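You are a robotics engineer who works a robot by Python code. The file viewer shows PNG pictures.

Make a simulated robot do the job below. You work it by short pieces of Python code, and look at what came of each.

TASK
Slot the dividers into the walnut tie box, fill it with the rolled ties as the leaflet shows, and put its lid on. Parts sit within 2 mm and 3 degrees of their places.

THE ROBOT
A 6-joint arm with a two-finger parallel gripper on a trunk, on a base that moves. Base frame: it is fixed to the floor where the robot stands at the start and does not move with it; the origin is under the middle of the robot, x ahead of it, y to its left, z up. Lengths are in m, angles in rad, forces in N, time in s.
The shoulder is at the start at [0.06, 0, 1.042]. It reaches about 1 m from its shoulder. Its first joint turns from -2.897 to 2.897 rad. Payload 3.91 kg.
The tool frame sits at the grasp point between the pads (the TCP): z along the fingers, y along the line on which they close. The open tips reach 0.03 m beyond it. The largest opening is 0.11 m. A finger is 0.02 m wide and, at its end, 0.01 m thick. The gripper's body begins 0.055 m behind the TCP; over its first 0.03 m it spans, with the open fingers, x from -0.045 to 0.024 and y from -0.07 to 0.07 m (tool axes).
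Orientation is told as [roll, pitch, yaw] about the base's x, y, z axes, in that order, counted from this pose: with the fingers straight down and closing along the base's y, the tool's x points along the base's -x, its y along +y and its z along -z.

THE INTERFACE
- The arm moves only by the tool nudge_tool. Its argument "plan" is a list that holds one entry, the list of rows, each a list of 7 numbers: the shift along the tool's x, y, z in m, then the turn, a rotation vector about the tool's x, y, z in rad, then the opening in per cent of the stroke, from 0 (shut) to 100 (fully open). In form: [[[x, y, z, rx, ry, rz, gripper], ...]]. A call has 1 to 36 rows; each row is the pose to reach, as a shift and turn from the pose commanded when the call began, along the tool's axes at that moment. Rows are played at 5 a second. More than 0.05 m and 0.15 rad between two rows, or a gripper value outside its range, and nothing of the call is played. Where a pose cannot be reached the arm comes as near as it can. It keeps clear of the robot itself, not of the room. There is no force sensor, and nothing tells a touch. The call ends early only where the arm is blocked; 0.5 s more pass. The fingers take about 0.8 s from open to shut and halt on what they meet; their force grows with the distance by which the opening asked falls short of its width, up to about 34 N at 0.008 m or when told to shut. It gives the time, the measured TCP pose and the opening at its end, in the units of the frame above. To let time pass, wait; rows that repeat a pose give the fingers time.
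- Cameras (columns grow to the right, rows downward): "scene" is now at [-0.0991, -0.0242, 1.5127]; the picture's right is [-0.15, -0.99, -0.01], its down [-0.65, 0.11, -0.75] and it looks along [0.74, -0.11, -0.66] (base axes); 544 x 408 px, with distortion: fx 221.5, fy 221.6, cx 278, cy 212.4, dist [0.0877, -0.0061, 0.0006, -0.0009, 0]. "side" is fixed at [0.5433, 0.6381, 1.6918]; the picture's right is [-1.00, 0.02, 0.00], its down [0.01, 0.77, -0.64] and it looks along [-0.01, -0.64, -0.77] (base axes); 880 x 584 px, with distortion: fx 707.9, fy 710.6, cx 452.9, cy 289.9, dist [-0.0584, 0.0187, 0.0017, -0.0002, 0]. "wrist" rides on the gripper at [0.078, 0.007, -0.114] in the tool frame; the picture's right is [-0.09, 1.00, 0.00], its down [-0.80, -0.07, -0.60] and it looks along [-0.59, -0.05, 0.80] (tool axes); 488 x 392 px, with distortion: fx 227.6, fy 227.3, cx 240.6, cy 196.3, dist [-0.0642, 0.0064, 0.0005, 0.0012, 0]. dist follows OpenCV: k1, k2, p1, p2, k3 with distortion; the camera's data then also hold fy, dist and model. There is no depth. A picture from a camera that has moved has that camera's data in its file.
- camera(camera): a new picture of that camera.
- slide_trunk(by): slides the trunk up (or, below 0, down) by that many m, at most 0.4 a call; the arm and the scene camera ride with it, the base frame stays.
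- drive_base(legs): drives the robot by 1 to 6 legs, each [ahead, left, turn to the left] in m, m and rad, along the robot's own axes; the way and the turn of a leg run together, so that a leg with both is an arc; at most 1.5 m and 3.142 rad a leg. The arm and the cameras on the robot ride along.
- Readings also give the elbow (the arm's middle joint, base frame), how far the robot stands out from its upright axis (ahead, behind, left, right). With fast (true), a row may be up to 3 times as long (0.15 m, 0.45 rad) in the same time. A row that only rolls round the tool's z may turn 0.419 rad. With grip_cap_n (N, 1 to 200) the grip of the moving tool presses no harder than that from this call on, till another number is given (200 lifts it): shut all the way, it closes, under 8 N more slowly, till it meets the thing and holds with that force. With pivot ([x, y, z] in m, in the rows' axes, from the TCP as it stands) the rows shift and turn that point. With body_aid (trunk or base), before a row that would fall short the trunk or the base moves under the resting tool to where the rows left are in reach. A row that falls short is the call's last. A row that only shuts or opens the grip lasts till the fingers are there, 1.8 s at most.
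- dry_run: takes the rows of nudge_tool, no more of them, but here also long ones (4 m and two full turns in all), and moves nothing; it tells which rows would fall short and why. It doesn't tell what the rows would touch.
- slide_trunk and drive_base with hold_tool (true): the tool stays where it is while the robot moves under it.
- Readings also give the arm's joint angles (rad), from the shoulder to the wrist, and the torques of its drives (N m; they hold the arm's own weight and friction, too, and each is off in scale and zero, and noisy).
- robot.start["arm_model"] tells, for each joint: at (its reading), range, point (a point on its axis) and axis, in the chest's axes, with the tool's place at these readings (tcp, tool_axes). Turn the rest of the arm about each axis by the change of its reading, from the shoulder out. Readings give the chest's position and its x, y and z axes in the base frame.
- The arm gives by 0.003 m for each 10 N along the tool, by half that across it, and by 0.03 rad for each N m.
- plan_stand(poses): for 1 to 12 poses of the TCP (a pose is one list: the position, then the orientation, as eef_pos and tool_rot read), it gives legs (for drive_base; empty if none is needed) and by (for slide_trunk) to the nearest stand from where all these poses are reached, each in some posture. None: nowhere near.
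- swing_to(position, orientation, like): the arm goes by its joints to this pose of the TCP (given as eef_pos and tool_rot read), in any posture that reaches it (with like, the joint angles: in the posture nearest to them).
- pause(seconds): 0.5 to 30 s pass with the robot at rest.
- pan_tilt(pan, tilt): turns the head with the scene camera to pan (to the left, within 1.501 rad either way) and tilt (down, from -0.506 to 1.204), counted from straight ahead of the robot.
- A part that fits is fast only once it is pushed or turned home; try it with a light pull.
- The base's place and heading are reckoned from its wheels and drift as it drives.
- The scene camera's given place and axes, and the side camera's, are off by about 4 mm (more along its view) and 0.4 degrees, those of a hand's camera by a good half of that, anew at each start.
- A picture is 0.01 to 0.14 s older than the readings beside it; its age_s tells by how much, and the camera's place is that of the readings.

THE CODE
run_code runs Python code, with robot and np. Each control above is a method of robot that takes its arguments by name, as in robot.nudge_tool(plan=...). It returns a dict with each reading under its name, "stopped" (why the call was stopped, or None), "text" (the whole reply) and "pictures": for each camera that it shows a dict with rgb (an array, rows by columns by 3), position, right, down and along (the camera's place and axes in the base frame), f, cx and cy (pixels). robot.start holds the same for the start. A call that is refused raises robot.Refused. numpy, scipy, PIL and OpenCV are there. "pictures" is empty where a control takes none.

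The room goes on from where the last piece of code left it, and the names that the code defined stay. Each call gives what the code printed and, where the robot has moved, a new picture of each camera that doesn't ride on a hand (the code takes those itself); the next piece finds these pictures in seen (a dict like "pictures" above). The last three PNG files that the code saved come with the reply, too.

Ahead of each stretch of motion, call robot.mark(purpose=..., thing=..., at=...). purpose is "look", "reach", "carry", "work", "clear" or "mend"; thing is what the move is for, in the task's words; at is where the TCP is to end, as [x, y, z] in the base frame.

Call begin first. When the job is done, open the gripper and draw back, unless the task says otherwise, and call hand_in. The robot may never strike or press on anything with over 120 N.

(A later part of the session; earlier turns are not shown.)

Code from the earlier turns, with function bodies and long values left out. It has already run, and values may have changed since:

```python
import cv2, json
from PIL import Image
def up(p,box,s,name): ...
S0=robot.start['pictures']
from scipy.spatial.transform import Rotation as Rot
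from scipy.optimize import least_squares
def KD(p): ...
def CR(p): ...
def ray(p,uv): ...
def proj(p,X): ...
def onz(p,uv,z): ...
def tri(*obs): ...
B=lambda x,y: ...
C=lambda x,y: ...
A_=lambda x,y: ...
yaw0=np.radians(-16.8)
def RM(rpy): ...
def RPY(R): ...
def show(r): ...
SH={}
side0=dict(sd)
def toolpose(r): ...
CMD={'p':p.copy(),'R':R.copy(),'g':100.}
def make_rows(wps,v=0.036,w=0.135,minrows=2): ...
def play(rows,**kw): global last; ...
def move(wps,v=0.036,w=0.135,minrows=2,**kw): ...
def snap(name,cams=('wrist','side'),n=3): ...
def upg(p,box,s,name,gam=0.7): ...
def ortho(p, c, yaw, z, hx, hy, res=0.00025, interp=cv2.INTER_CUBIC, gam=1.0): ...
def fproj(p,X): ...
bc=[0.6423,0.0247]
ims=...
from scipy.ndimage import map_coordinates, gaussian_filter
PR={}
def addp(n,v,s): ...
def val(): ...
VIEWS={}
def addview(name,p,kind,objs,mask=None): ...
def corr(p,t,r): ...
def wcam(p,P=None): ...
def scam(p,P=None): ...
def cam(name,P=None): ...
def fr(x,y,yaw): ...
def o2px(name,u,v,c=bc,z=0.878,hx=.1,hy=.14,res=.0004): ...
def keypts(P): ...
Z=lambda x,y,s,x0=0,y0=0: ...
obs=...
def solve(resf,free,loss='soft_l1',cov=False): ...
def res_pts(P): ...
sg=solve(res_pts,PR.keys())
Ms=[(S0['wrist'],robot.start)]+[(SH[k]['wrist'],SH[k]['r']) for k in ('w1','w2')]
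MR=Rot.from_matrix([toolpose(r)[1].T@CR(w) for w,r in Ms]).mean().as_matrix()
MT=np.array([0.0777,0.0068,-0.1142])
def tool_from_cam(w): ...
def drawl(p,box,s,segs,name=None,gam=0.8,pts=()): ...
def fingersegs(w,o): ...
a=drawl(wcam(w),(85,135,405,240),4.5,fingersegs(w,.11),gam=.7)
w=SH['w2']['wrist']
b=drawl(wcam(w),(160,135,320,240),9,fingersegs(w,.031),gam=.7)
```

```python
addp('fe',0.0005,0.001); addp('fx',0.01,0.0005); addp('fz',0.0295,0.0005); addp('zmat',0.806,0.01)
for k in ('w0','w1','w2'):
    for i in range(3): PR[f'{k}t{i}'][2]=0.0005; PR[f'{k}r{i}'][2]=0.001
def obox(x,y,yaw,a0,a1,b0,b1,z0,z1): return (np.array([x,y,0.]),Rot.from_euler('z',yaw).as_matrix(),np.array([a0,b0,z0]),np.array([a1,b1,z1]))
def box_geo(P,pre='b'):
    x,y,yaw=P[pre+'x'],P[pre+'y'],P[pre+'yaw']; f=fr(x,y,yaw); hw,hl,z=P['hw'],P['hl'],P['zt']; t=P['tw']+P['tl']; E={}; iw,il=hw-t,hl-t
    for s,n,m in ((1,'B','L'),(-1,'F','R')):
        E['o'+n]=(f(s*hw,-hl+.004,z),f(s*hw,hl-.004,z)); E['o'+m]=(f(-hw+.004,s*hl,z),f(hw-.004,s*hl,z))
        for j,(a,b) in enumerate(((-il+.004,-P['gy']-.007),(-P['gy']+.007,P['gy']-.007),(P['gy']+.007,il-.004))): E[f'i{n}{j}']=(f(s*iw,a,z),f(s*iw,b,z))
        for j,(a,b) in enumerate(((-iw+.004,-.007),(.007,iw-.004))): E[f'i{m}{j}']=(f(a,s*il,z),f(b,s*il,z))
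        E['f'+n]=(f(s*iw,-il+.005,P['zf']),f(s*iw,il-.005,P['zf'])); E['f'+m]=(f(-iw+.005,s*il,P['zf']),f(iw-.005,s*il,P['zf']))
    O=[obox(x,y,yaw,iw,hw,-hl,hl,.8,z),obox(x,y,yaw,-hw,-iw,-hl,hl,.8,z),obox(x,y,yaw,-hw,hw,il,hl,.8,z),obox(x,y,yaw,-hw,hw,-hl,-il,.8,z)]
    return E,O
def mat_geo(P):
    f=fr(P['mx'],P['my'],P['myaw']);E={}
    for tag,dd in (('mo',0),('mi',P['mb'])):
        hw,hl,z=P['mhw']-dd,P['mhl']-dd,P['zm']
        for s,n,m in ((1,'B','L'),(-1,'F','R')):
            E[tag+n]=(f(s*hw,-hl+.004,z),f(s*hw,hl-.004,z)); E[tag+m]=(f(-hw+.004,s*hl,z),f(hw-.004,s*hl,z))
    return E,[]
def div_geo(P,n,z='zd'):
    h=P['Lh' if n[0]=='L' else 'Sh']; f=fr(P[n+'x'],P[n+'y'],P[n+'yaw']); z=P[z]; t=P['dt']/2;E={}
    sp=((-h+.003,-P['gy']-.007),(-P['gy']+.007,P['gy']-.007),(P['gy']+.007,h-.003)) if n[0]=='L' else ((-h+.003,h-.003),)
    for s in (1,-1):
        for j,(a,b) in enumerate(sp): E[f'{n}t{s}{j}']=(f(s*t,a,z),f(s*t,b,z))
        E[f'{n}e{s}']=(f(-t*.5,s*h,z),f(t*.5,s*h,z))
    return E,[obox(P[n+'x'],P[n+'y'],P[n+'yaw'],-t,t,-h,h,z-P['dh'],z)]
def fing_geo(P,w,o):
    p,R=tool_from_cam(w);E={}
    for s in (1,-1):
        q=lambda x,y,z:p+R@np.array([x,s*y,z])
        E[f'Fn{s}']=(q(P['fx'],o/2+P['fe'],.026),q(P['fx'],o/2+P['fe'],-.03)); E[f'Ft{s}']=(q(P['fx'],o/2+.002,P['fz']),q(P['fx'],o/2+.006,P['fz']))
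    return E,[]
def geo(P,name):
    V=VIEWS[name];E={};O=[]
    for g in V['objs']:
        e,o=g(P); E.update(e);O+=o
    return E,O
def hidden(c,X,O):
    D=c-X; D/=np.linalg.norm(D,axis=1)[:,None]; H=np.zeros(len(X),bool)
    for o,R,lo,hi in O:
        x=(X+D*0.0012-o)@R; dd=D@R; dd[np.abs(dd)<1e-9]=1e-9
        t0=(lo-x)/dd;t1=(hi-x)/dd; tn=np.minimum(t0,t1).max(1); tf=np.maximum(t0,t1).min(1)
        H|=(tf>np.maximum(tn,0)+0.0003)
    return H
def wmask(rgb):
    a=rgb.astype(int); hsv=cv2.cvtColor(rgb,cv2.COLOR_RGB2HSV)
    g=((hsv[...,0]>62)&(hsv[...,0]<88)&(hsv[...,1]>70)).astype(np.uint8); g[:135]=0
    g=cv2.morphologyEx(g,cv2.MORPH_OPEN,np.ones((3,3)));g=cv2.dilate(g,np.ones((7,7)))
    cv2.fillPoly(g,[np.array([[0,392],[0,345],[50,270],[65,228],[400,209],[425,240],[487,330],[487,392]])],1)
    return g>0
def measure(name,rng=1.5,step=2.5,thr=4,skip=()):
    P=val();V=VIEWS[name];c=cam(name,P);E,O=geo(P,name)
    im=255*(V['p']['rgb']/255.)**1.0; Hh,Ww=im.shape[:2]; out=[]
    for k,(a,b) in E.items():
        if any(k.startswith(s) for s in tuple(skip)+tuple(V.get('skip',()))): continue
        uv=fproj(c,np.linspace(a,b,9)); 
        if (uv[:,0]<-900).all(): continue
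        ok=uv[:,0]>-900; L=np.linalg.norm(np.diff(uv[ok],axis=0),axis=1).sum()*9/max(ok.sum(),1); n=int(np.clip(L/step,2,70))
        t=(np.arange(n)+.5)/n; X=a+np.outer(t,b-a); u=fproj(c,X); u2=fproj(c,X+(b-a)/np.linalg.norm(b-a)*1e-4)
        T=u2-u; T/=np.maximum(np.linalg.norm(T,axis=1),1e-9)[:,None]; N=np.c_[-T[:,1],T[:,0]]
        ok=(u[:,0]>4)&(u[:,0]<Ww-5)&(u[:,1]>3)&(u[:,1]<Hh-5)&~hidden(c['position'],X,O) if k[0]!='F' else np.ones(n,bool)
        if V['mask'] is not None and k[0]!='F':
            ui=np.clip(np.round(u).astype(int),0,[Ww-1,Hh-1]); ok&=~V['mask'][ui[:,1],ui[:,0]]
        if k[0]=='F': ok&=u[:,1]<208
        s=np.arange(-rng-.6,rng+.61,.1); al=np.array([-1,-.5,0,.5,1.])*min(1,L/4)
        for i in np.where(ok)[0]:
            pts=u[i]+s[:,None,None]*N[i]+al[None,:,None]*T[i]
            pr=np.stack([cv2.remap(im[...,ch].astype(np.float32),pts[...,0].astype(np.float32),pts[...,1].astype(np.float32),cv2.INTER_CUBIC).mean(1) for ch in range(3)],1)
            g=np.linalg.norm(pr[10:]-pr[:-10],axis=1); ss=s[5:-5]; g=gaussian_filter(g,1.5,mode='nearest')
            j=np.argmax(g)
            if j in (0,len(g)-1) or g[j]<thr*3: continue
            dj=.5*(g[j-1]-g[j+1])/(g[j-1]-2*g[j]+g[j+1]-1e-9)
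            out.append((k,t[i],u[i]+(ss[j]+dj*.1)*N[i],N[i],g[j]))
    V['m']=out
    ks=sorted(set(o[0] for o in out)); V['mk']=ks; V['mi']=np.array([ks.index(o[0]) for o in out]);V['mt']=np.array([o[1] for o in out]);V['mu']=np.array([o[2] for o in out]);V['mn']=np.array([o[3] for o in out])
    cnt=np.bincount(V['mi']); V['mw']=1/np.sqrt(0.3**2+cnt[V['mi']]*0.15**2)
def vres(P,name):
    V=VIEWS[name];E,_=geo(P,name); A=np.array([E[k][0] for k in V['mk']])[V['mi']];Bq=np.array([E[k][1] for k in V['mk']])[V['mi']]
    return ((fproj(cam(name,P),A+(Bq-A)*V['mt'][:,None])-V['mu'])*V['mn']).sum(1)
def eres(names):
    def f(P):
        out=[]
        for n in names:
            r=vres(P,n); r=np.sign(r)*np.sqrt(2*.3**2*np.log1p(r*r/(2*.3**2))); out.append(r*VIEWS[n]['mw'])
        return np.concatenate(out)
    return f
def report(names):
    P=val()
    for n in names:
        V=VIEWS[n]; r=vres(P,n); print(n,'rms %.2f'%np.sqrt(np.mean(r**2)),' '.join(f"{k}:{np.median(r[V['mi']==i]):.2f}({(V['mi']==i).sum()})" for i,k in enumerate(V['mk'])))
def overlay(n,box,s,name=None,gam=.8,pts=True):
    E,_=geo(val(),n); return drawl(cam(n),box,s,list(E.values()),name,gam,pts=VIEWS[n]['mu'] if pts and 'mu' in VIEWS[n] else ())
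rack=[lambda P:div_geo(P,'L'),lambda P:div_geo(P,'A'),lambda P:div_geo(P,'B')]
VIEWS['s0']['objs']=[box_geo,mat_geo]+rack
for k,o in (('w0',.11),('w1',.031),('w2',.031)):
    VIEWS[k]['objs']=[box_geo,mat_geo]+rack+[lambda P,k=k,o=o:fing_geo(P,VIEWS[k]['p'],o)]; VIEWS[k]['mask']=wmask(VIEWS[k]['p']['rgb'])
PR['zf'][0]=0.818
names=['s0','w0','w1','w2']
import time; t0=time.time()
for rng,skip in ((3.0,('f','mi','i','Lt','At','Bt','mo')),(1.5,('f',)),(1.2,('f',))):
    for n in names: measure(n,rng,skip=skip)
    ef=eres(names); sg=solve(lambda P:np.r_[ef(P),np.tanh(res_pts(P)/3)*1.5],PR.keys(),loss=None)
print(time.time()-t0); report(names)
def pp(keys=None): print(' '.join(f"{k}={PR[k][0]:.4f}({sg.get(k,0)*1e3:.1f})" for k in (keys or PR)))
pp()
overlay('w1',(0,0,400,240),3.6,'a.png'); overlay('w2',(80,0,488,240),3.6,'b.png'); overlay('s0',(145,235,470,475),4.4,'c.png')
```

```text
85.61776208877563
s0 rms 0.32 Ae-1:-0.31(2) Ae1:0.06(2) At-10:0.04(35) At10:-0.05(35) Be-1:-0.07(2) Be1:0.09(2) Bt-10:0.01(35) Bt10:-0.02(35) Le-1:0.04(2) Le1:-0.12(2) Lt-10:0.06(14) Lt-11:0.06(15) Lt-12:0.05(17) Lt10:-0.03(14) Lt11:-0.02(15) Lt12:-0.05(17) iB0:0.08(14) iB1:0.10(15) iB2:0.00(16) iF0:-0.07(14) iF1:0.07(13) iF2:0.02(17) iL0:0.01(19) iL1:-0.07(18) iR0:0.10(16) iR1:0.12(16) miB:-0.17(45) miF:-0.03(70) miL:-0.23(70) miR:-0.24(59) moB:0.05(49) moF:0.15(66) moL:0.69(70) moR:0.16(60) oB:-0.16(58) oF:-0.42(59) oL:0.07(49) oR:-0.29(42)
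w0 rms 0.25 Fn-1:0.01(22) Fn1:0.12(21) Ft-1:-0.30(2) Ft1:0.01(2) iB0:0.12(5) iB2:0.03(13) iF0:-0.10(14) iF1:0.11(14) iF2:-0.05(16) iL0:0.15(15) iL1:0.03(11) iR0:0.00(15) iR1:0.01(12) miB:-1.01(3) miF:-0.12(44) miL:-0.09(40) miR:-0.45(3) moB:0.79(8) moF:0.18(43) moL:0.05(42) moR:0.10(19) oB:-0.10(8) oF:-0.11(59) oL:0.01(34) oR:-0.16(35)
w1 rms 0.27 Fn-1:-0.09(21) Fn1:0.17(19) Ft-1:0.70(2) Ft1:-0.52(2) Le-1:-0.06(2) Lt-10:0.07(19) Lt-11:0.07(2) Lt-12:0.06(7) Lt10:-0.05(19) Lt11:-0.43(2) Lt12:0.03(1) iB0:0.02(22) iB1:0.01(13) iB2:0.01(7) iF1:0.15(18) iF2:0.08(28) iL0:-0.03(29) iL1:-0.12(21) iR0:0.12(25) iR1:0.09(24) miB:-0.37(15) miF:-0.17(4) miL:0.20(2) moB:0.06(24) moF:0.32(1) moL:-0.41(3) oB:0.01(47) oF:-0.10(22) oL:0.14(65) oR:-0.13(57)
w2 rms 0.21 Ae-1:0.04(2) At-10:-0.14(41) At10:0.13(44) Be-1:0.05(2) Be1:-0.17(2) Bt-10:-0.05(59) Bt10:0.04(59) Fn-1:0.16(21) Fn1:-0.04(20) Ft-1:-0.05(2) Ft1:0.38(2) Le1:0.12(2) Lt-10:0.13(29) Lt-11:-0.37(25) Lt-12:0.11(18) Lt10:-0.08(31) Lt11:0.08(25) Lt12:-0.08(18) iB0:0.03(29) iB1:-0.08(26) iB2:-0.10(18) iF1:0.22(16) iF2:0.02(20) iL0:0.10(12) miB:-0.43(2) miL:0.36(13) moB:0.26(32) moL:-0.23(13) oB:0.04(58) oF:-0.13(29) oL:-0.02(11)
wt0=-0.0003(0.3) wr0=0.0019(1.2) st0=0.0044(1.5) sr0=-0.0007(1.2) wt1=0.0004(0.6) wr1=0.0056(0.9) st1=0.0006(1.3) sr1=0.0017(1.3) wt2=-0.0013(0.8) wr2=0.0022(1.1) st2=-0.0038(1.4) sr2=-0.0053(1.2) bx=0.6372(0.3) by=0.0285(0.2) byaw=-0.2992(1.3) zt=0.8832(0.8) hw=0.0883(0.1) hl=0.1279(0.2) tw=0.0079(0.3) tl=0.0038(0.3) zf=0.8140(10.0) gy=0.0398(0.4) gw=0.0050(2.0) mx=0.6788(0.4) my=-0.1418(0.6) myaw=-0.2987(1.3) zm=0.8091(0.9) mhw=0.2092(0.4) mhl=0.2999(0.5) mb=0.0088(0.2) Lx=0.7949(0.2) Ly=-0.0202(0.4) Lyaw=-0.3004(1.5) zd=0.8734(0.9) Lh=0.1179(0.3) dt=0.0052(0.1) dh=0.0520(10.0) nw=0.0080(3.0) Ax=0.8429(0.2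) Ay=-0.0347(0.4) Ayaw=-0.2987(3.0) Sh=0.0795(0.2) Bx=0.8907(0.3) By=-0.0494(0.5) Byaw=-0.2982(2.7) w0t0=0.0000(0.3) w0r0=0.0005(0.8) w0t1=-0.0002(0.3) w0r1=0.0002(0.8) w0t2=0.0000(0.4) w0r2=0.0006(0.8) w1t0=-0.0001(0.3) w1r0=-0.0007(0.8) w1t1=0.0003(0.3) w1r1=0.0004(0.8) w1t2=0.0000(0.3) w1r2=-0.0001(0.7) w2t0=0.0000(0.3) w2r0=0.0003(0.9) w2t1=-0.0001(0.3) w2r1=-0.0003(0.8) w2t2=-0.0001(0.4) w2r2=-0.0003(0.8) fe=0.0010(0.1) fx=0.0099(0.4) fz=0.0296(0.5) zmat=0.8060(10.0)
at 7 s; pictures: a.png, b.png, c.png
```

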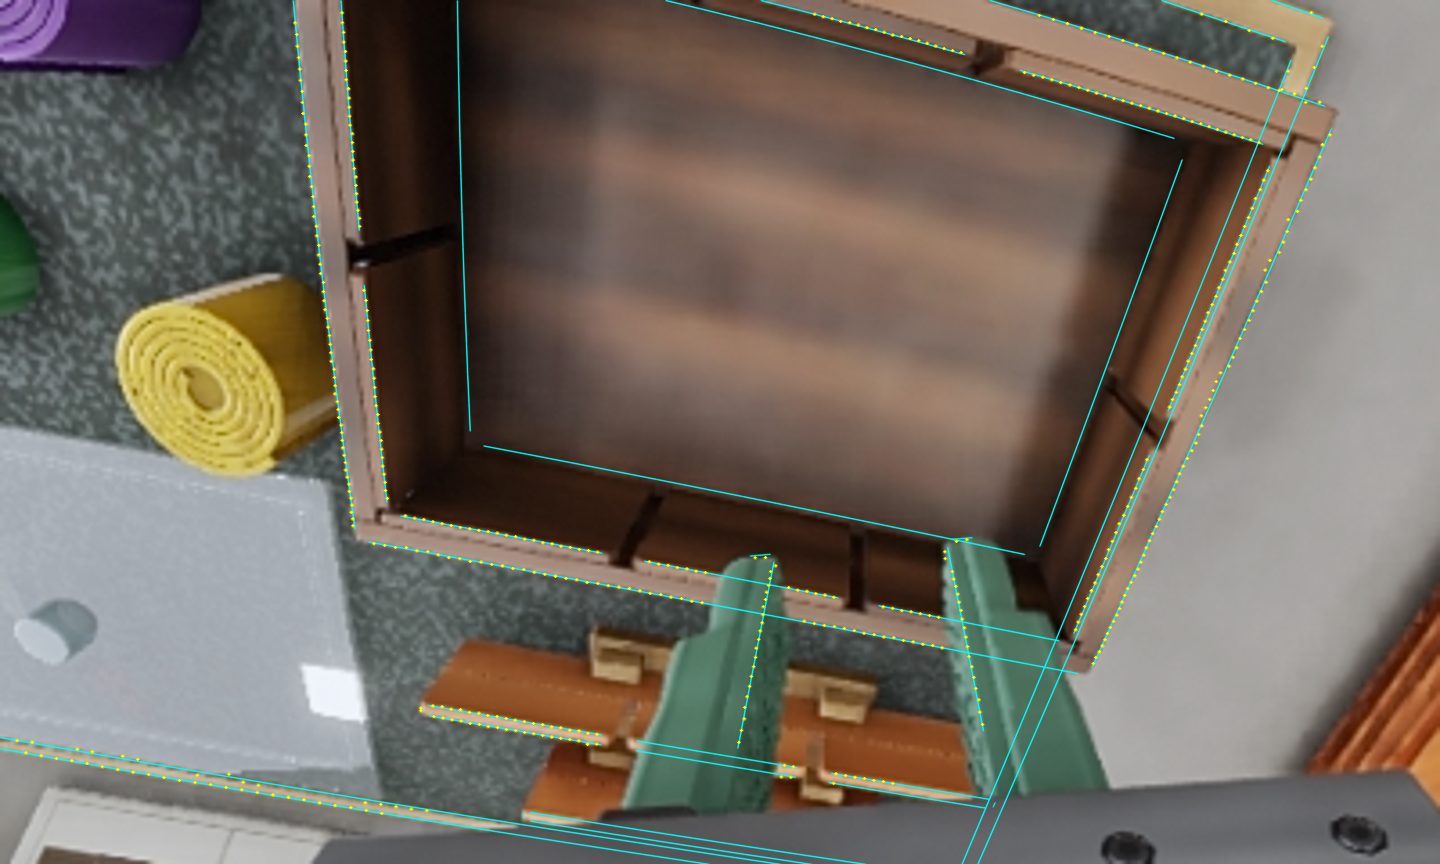

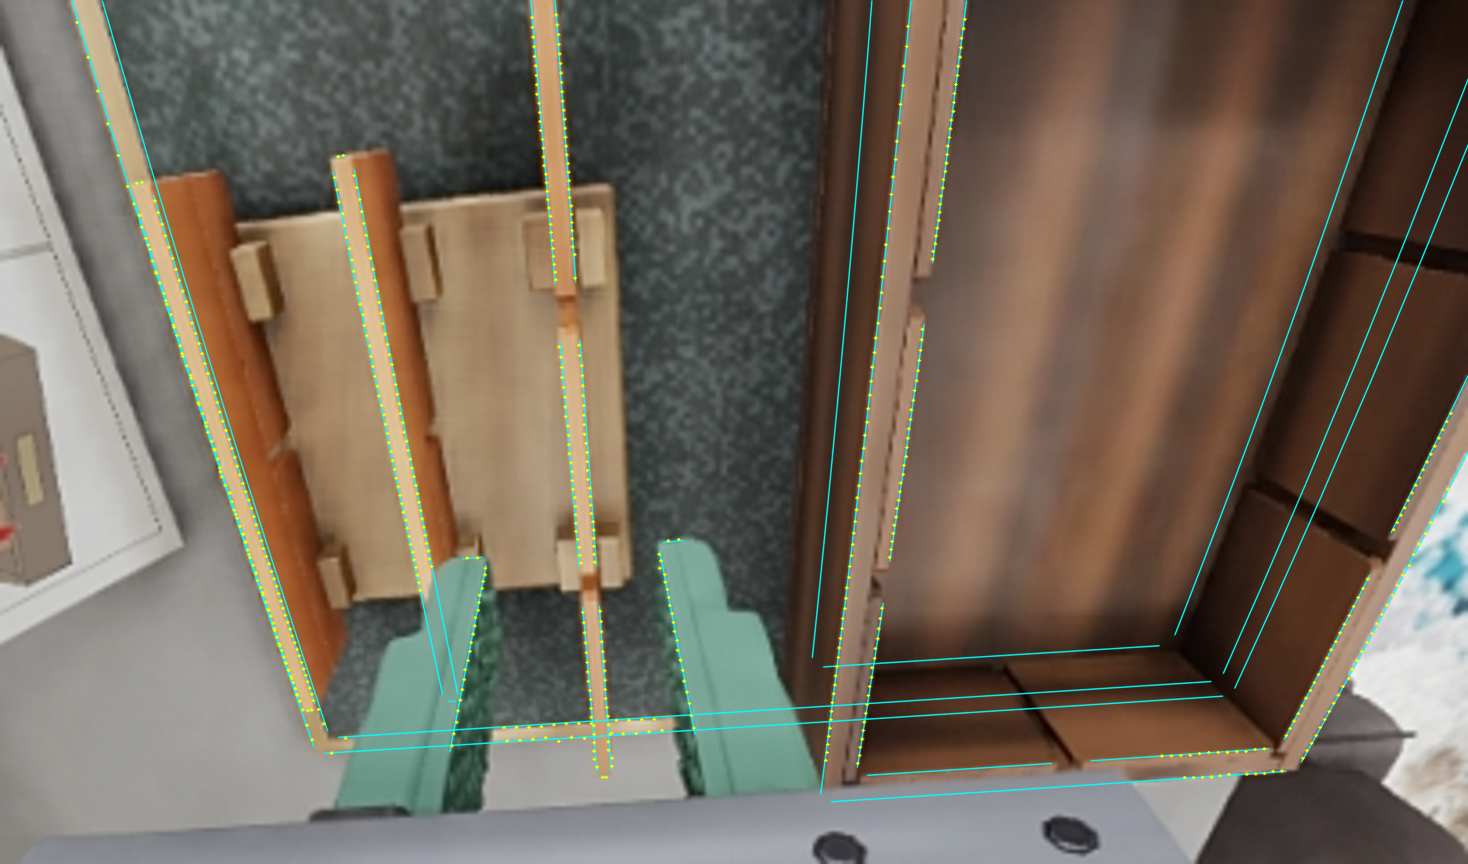

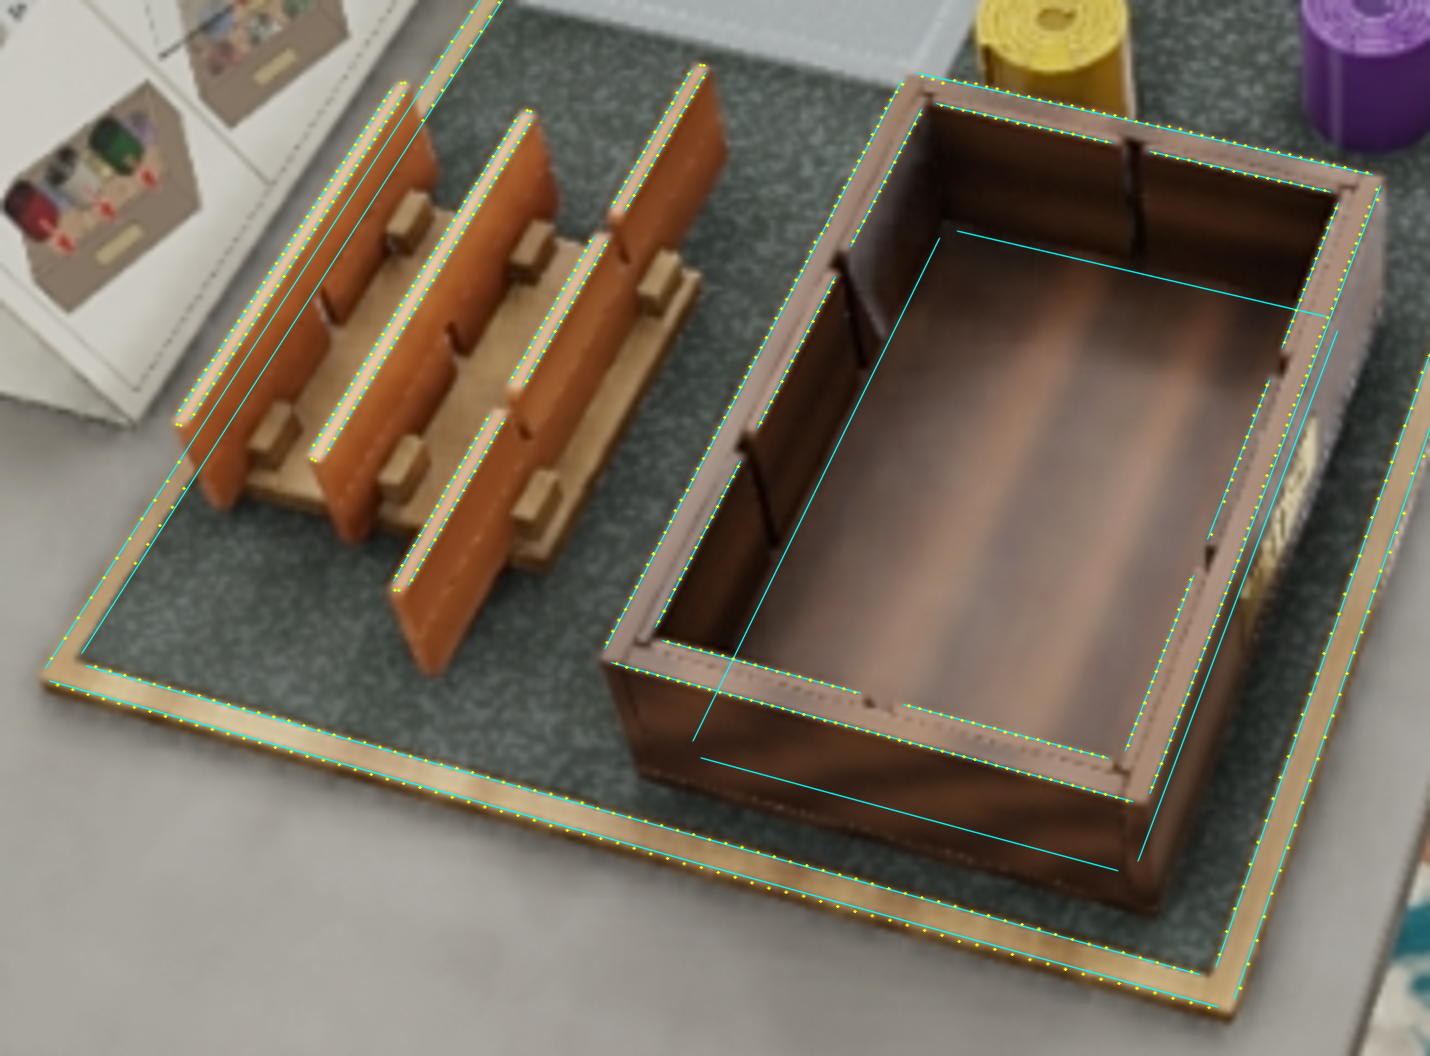

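```python
def CR(p): 
    if '_R' in p and p['_k'] is p['right']: return p['_R']
    R=np.stack([p['right'],p['down'],p['along']],1); u,s,vt=np.linalg.svd(R); R=u@vt; p['_R']=R; p['_k']=p['right']; return R
def corr(p,t,r):
    R=CR(p); q=dict(p); q['position']=p['position']+R@np.array(t); R=R@cv2.Rodrigues(np.array(r,float))[0]
    q['right'],q['down'],q['along']=R[:,0],R[:,1],R[:,2]; q['_R']=R; q['_k']=q['right']; return q
def obox(x,y,yaw,a0,a1,b0,b1,z0,z1):
    c,s=np.cos(yaw),np.sin(yaw); return (np.array([x,y,0.]),np.array([[c,-s,0],[s,c,0],[0,0,1.]]),np.array([a0,b0,z0]),np.array([a1,b1,z1]))
def where(w=None,tag=''):
    w=w or robot.camera(camera='wrist')['pictures']['wrist']; p,R=tool_from_cam(w)
    print(tag,'tool by cam',np.round(p,4),np.round(RPY(R),4),'minus cmd mm',np.round((p-CMD['p'])*1e3,2),'rot',np.round(Rot.from_matrix(R@CMD['R'].T).as_rotvec(),4)); return p,R
where(SH['w2']['wrist'])
YB=-0.2992
P=val()
robot.mark(purpose='reach',thing='long divider',at=[P['Lx'],P['Ly'],0.875])
r=move([([P['Lx'],P['Ly'],0.875],[0,0,YB+np.pi/2],20)],v=0.028)
d=snap('w3'); where(d['wrist'])
addview('w3',d['wrist'],'w',[box_geo]+rack+[lambda P:fing_geo(P,VIEWS['w3']['p'],.022)],wmask(d['wrist']['rgb']))
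overlay('w3',(0,0,488,240),3,'a.png')
```

```text
 tool by cam [ 0.7948 -0.0219  0.9843] [-0.0037  0.0011  1.2798] minus cmd mm [-0.22  0.13 -0.66] rot [-0.0022 -0.0033  0.0022]
rows 5 stopped None pos [0.7949, -0.0201, 0.8751] rot [-0.005, 0.003, 1.271] grip 0.0222 err mm [-0.03  0.07  0.1 ] rot err [-0.0043 -0.0039 -0.0006] tq [-1.03, -22.62, -0.99, -5.57, -0.71, 0.05, -0.04]
 tool by cam [ 0.7955 -0.0216  0.8746] [-0.0047  0.0031  1.2713] minus cmd mm [ 0.6  -1.39 -0.41] rot [-0.0044 -0.0036 -0.0003]
at 9 s; pictures: scene, side, a.png
```

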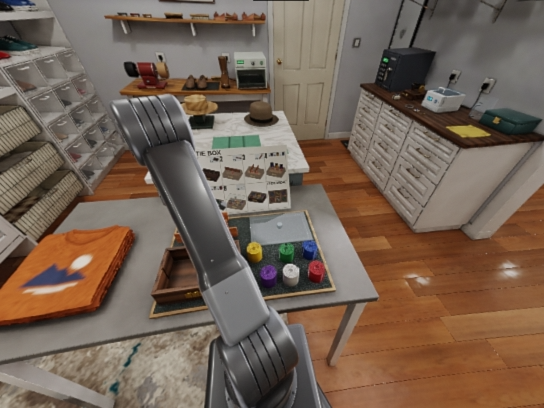

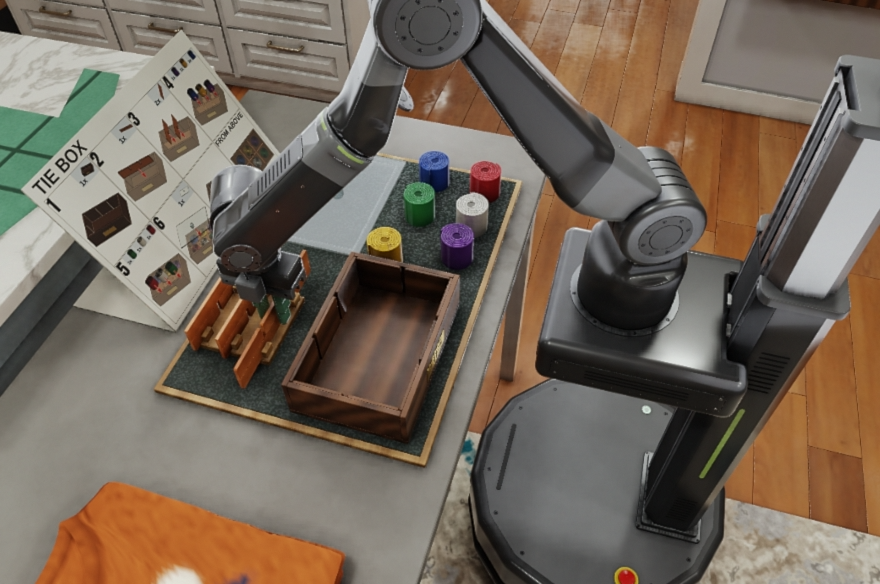

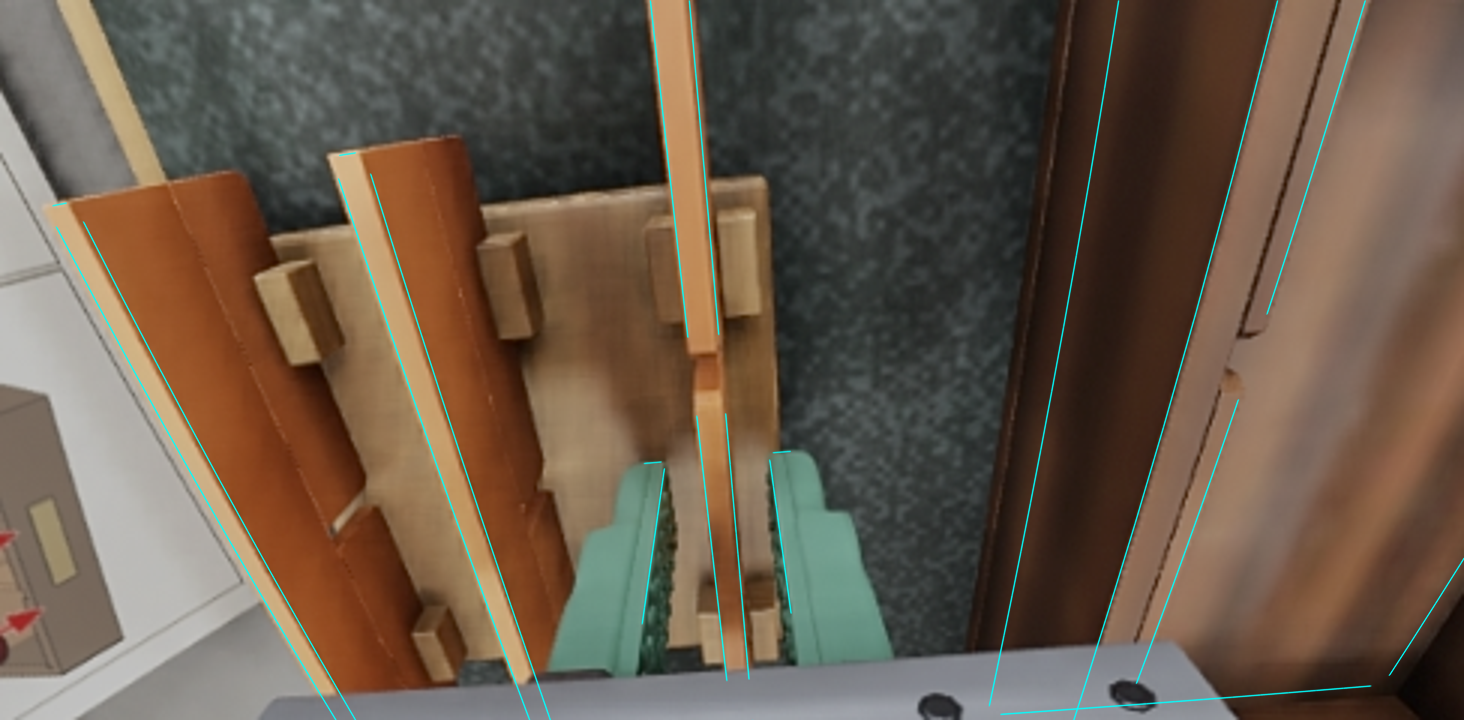

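```python
for i in range(3): PR[f'w3t{i}'][2]=0.0005; PR[f'w3r{i}'][2]=0.001
PR['dt'][1]=0.0047; PR['zf'][0]=0.816
def fastsolve(names,free,extra=None,iters=4):
    """Gauss-Newton with per-view Jacobians and robust weights."""
    free=list(free); s=np.array([PR[k][2] for k in free]); m=np.array([PR[k][1] for k in free])
    for it in range(iters):
        P=val(); x=(np.array([P[k] for k in free])-m)/s; Hs=np.eye(len(free)); g=x.copy()
        blocks=[(lambda P,n=n:vres(P,n),VIEWS[n]['mw'],n) for n in names]
        if extra: blocks.append((extra,None,None))
        for f,wt,n in blocks:
            r=f(P); W=wt/np.sqrt(1+r*r/(2*.3**2)) if wt is not None else 1/np.sqrt(1+r*r/4.5)
            J=np.zeros((len(r),len(free)))
            for j,k in enumerate(free):
                if n and k[:-2] in VIEWS and k[:-2]!=n and k[-2] in 'tr' and k[-1] in '012': continue
                Q=dict(P); Q[k]+=1e-6; J[:,j]=(f(Q)-r)/1e-6*s[j]
            J*=W[:,None]; Hs+=J.T@J; g+=J.T@(r*W)
        x-=np.linalg.solve(Hs,g)
        for k,v in zip(free,m+x*s): PR[k][0]=v
    return dict(zip(free,np.sqrt(np.diag(np.linalg.inv(Hs)))*s))
names=['s0','w0','w1','w2','w3']
t0=time.time()
for rng,skip in ((2.5,('f',)),(1.5,()),(1.2,())):
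    for n in names: measure(n,rng if n=='w3' else min(rng,1.5),skip=skip,thr=3)
    sg=fastsolve(names,PR.keys(),lambda P:res_pts(P)*.6)
print(time.time()-t0); report(['w2','w3']); pp()
c=cam('w3'); P=val()
# bottom corner of the short divider A in this view -> height
f=fr(P['Ax'],P['Ay'],P['Ayaw'])
for z in (0.815,0.818,0.821,0.824): print(z,(fproj(c,f(-.0025,-P['Sh'],z))[0]+.5)*3)
overlay('w3',(0,0,330,240),4.4,'a.png',pts=False)
p,R=tool_from_cam(VIEWS['w3']['p']); print('divider centre in tool',R.T@(np.array([P['Lx'],P['Ly'],P['zd']])-p))
```

```text
45.428762435913086
w2 rms 0.26 Ae-1:0.13(2) At-10:-0.01(41) At10:0.05(44) Be-1:0.10(2) Be1:-0.14(2) Bt-10:0.01(59) Bt10:-0.07(59) Fn-1:-0.06(21) Fn1:-0.03(20) Ft-1:0.02(2) Ft1:0.34(2) Le1:0.19(2) Lt-10:0.58(31) Lt-11:-0.15(24) Lt-12:0.22(18) Lt10:0.11(31) Lt11:0.09(24) Lt12:-0.15(18) fF:0.02(24) fL:-0.37(1) iB0:0.00(29) iB1:-0.09(26) iB2:-0.09(18) iF1:0.17(16) iF2:0.01(20) iL0:0.09(12) miB:-0.38(8) miL:0.35(13) moB:0.38(32) moL:-0.19(12) oB:0.01(58) oF:-0.13(29) oL:-0.01(11)
w3 rms 0.26 Ae-1:-0.05(2) At-10:-0.11(46) At10:0.08(46) Be-1:-0.04(2) Bt-10:-0.04(46) Bt10:0.11(28) Fn-1:0.34(21) Fn1:-0.03(19) Ft-1:-0.08(2) Ft1:-0.11(2) Lt-10:-0.27(35) Lt-11:0.07(20) Lt10:0.04(45) Lt11:-0.14(29) fF:-0.34(5) iB0:0.19(35) iB1:-0.10(22) iL0:-0.03(11) oB:0.05(29) oL:0.09(9)
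wt0=-0.0003(0.3) wr0=0.0008(0.9) st0=0.0047(1.4) sr0=0.0004(1.1) wt1=0.0002(0.6) wr1=0.0056(0.8) st1=0.0016(1.2) sr1=0.0010(1.2) wt2=-0.0010(0.7) wr2=0.0019(0.9) st2=-0.0030(1.3) sr2=-0.0056(1.1) bx=0.6374(0.3) by=0.0285(0.2) byaw=-0.2989(1.1) zt=0.8834(0.8) hw=0.0882(0.1) hl=0.1278(0.2) tw=0.0079(0.3) tl=0.0038(0.3) zf=0.8133(0.8) gy=0.0395(0.3) gw=0.0050(2.0) mx=0.6793(0.3) my=-0.1419(0.5) myaw=-0.2980(1.1) zm=0.8094(0.9) mhw=0.2091(0.3) mhl=0.2998(0.5) mb=0.0086(0.1) Lx=0.7952(0.1) Ly=-0.0202(0.3) Lyaw=-0.2987(1.2) zd=0.8735(0.8) Lh=0.1179(0.3) dt=0.0050(0.1) dh=0.0520(10.0) nw=0.0080(3.0) Ax=0.8431(0.2) Ay=-0.0346(0.3) Ayaw=-0.2980(2.0) Sh=0.0795(0.2) Bx=0.8909(0.2) By=-0.0493(0.4) Byaw=-0.2983(2.0) w0t0=-0.0001(0.3) w0r0=0.0007(0.8) w0t1=-0.0002(0.3) w0r1=0.0003(0.8) w0t2=0.0001(0.4) w0r2=0.0005(0.7) w1t0=-0.0000(0.3) w1r0=-0.0005(0.8) w1t1=0.0004(0.3) w1r1=0.0004(0.8) w1t2=-0.0001(0.3) w1r2=-0.0000(0.7) w2t0=0.0000(0.3) w2r0=0.0004(0.8) w2t1=-0.0001(0.3) w2r1=-0.0006(0.7) w2t2=-0.0005(0.3) w2r2=-0.0005(0.7) fe=0.0010(0.1) fx=0.0099(0.4) fz=0.0295(0.5) zmat=0.8060(10.0) w3t0=0.0001(0.3) w3r0=-0.0005(0.8) w3t1=-0.0002(0.3) w3r1=0.0001(0.8) w3t2=0.0005(0.3) w3r2=0.0001(0.7)
0.815 [476.2743 133.3713]
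0.818 [472.0977 133.9105]
0.821 [467.7787 134.4706]
0.824 [463.31   135.0528]
divider centre in tool [-0.0012  0.0008  0.0011]
at 9 s; pictures: a.png
```

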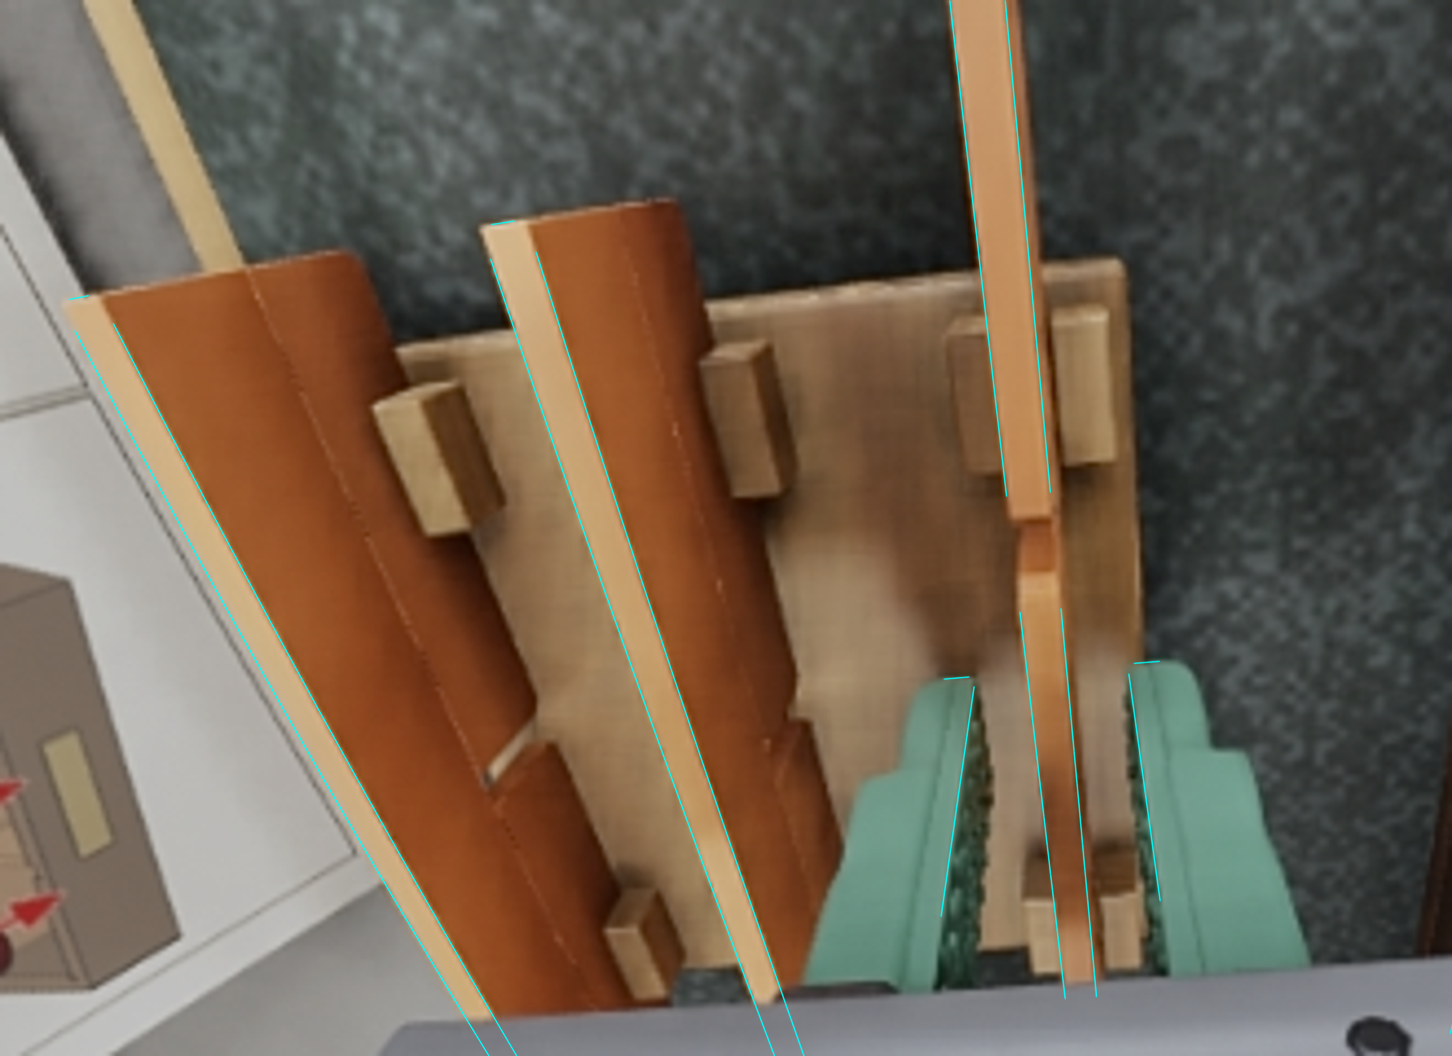

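```python
def grip(g,**kw): return play([[0,0,0,0,0,0,g]],**kw)
r=grip(0)
d=snap('w4'); where(d['wrist'])
assert 0.001<r['grip_width']<0.007
P=val(); bx,by=P['bx'],P['by']; YB=-0.2988
ex=np.array([np.cos(YB),np.sin(YB),0]); ey=np.array([-np.sin(YB),np.cos(YB),0]); ez=np.array([0,0,1.])
o=[0,0,YB+np.pi/2]; p0=CMD['p'].copy()
tgt=np.array([bx,by,0.947])-0.0006*ey
robot.mark(purpose='carry',thing='long divider',at=[bx,by,0.871])
r=move([(p0+0.03*ez,o,0,0.02),(p0+0.078*ez-0.006*ex,o,0),((p0+tgt)/2*[1,1,0]+0.972*ez,o,0),(tgt+0.008*ex+0.014*ez,o,0),(tgt,o,0,0.015)],v=0.032)
d=snap('w5'); where(d['wrist'])
up(SH['w4']['wrist'],(0,0,488,240),3,'a.png'); up(d['wrist'],(0,0,488,240),3,'b.png'); up(d['side'],(270,200,470,450),5,'c.png')
```

```text
rows 1 stopped None pos [0.7946, -0.0201, 0.8755] rot [-0.003, 0.003, 1.271] grip 0.0043 err mm [-0.33  0.07  0.5 ] rot err [-0.0038 -0.002  -0.0006] tq [-0.9, -22.17, -0.95, -5.85, -0.8, -0.08, 0.01]
 tool by cam [ 0.7952 -0.0216  0.875 ] [-0.0034  0.004   1.2713] minus cmd mm [ 0.23 -1.44  0.02] rot [-0.0048 -0.0021 -0.0003]
rows 10 stopped None pos [0.6385, 0.0283, 0.947] rot [-0.003, 0.003, 1.271] grip 0.0043 err mm [1.28 0.37 0.  ] rot err [-0.0038 -0.002  -0.001 ] tq [-0.87, -14.66, -1.0, -5.49, -0.7, -0.01, -0.04]
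 tool by cam [0.6386 0.0278 0.9465] [-0.0061  0.0035  1.2705] minus cmd mm [ 1.4  -0.11 -0.53] rot [-0.0052 -0.0048 -0.0015]
at 13 s; pictures: scene, side, a.png, b.png, c.png
```

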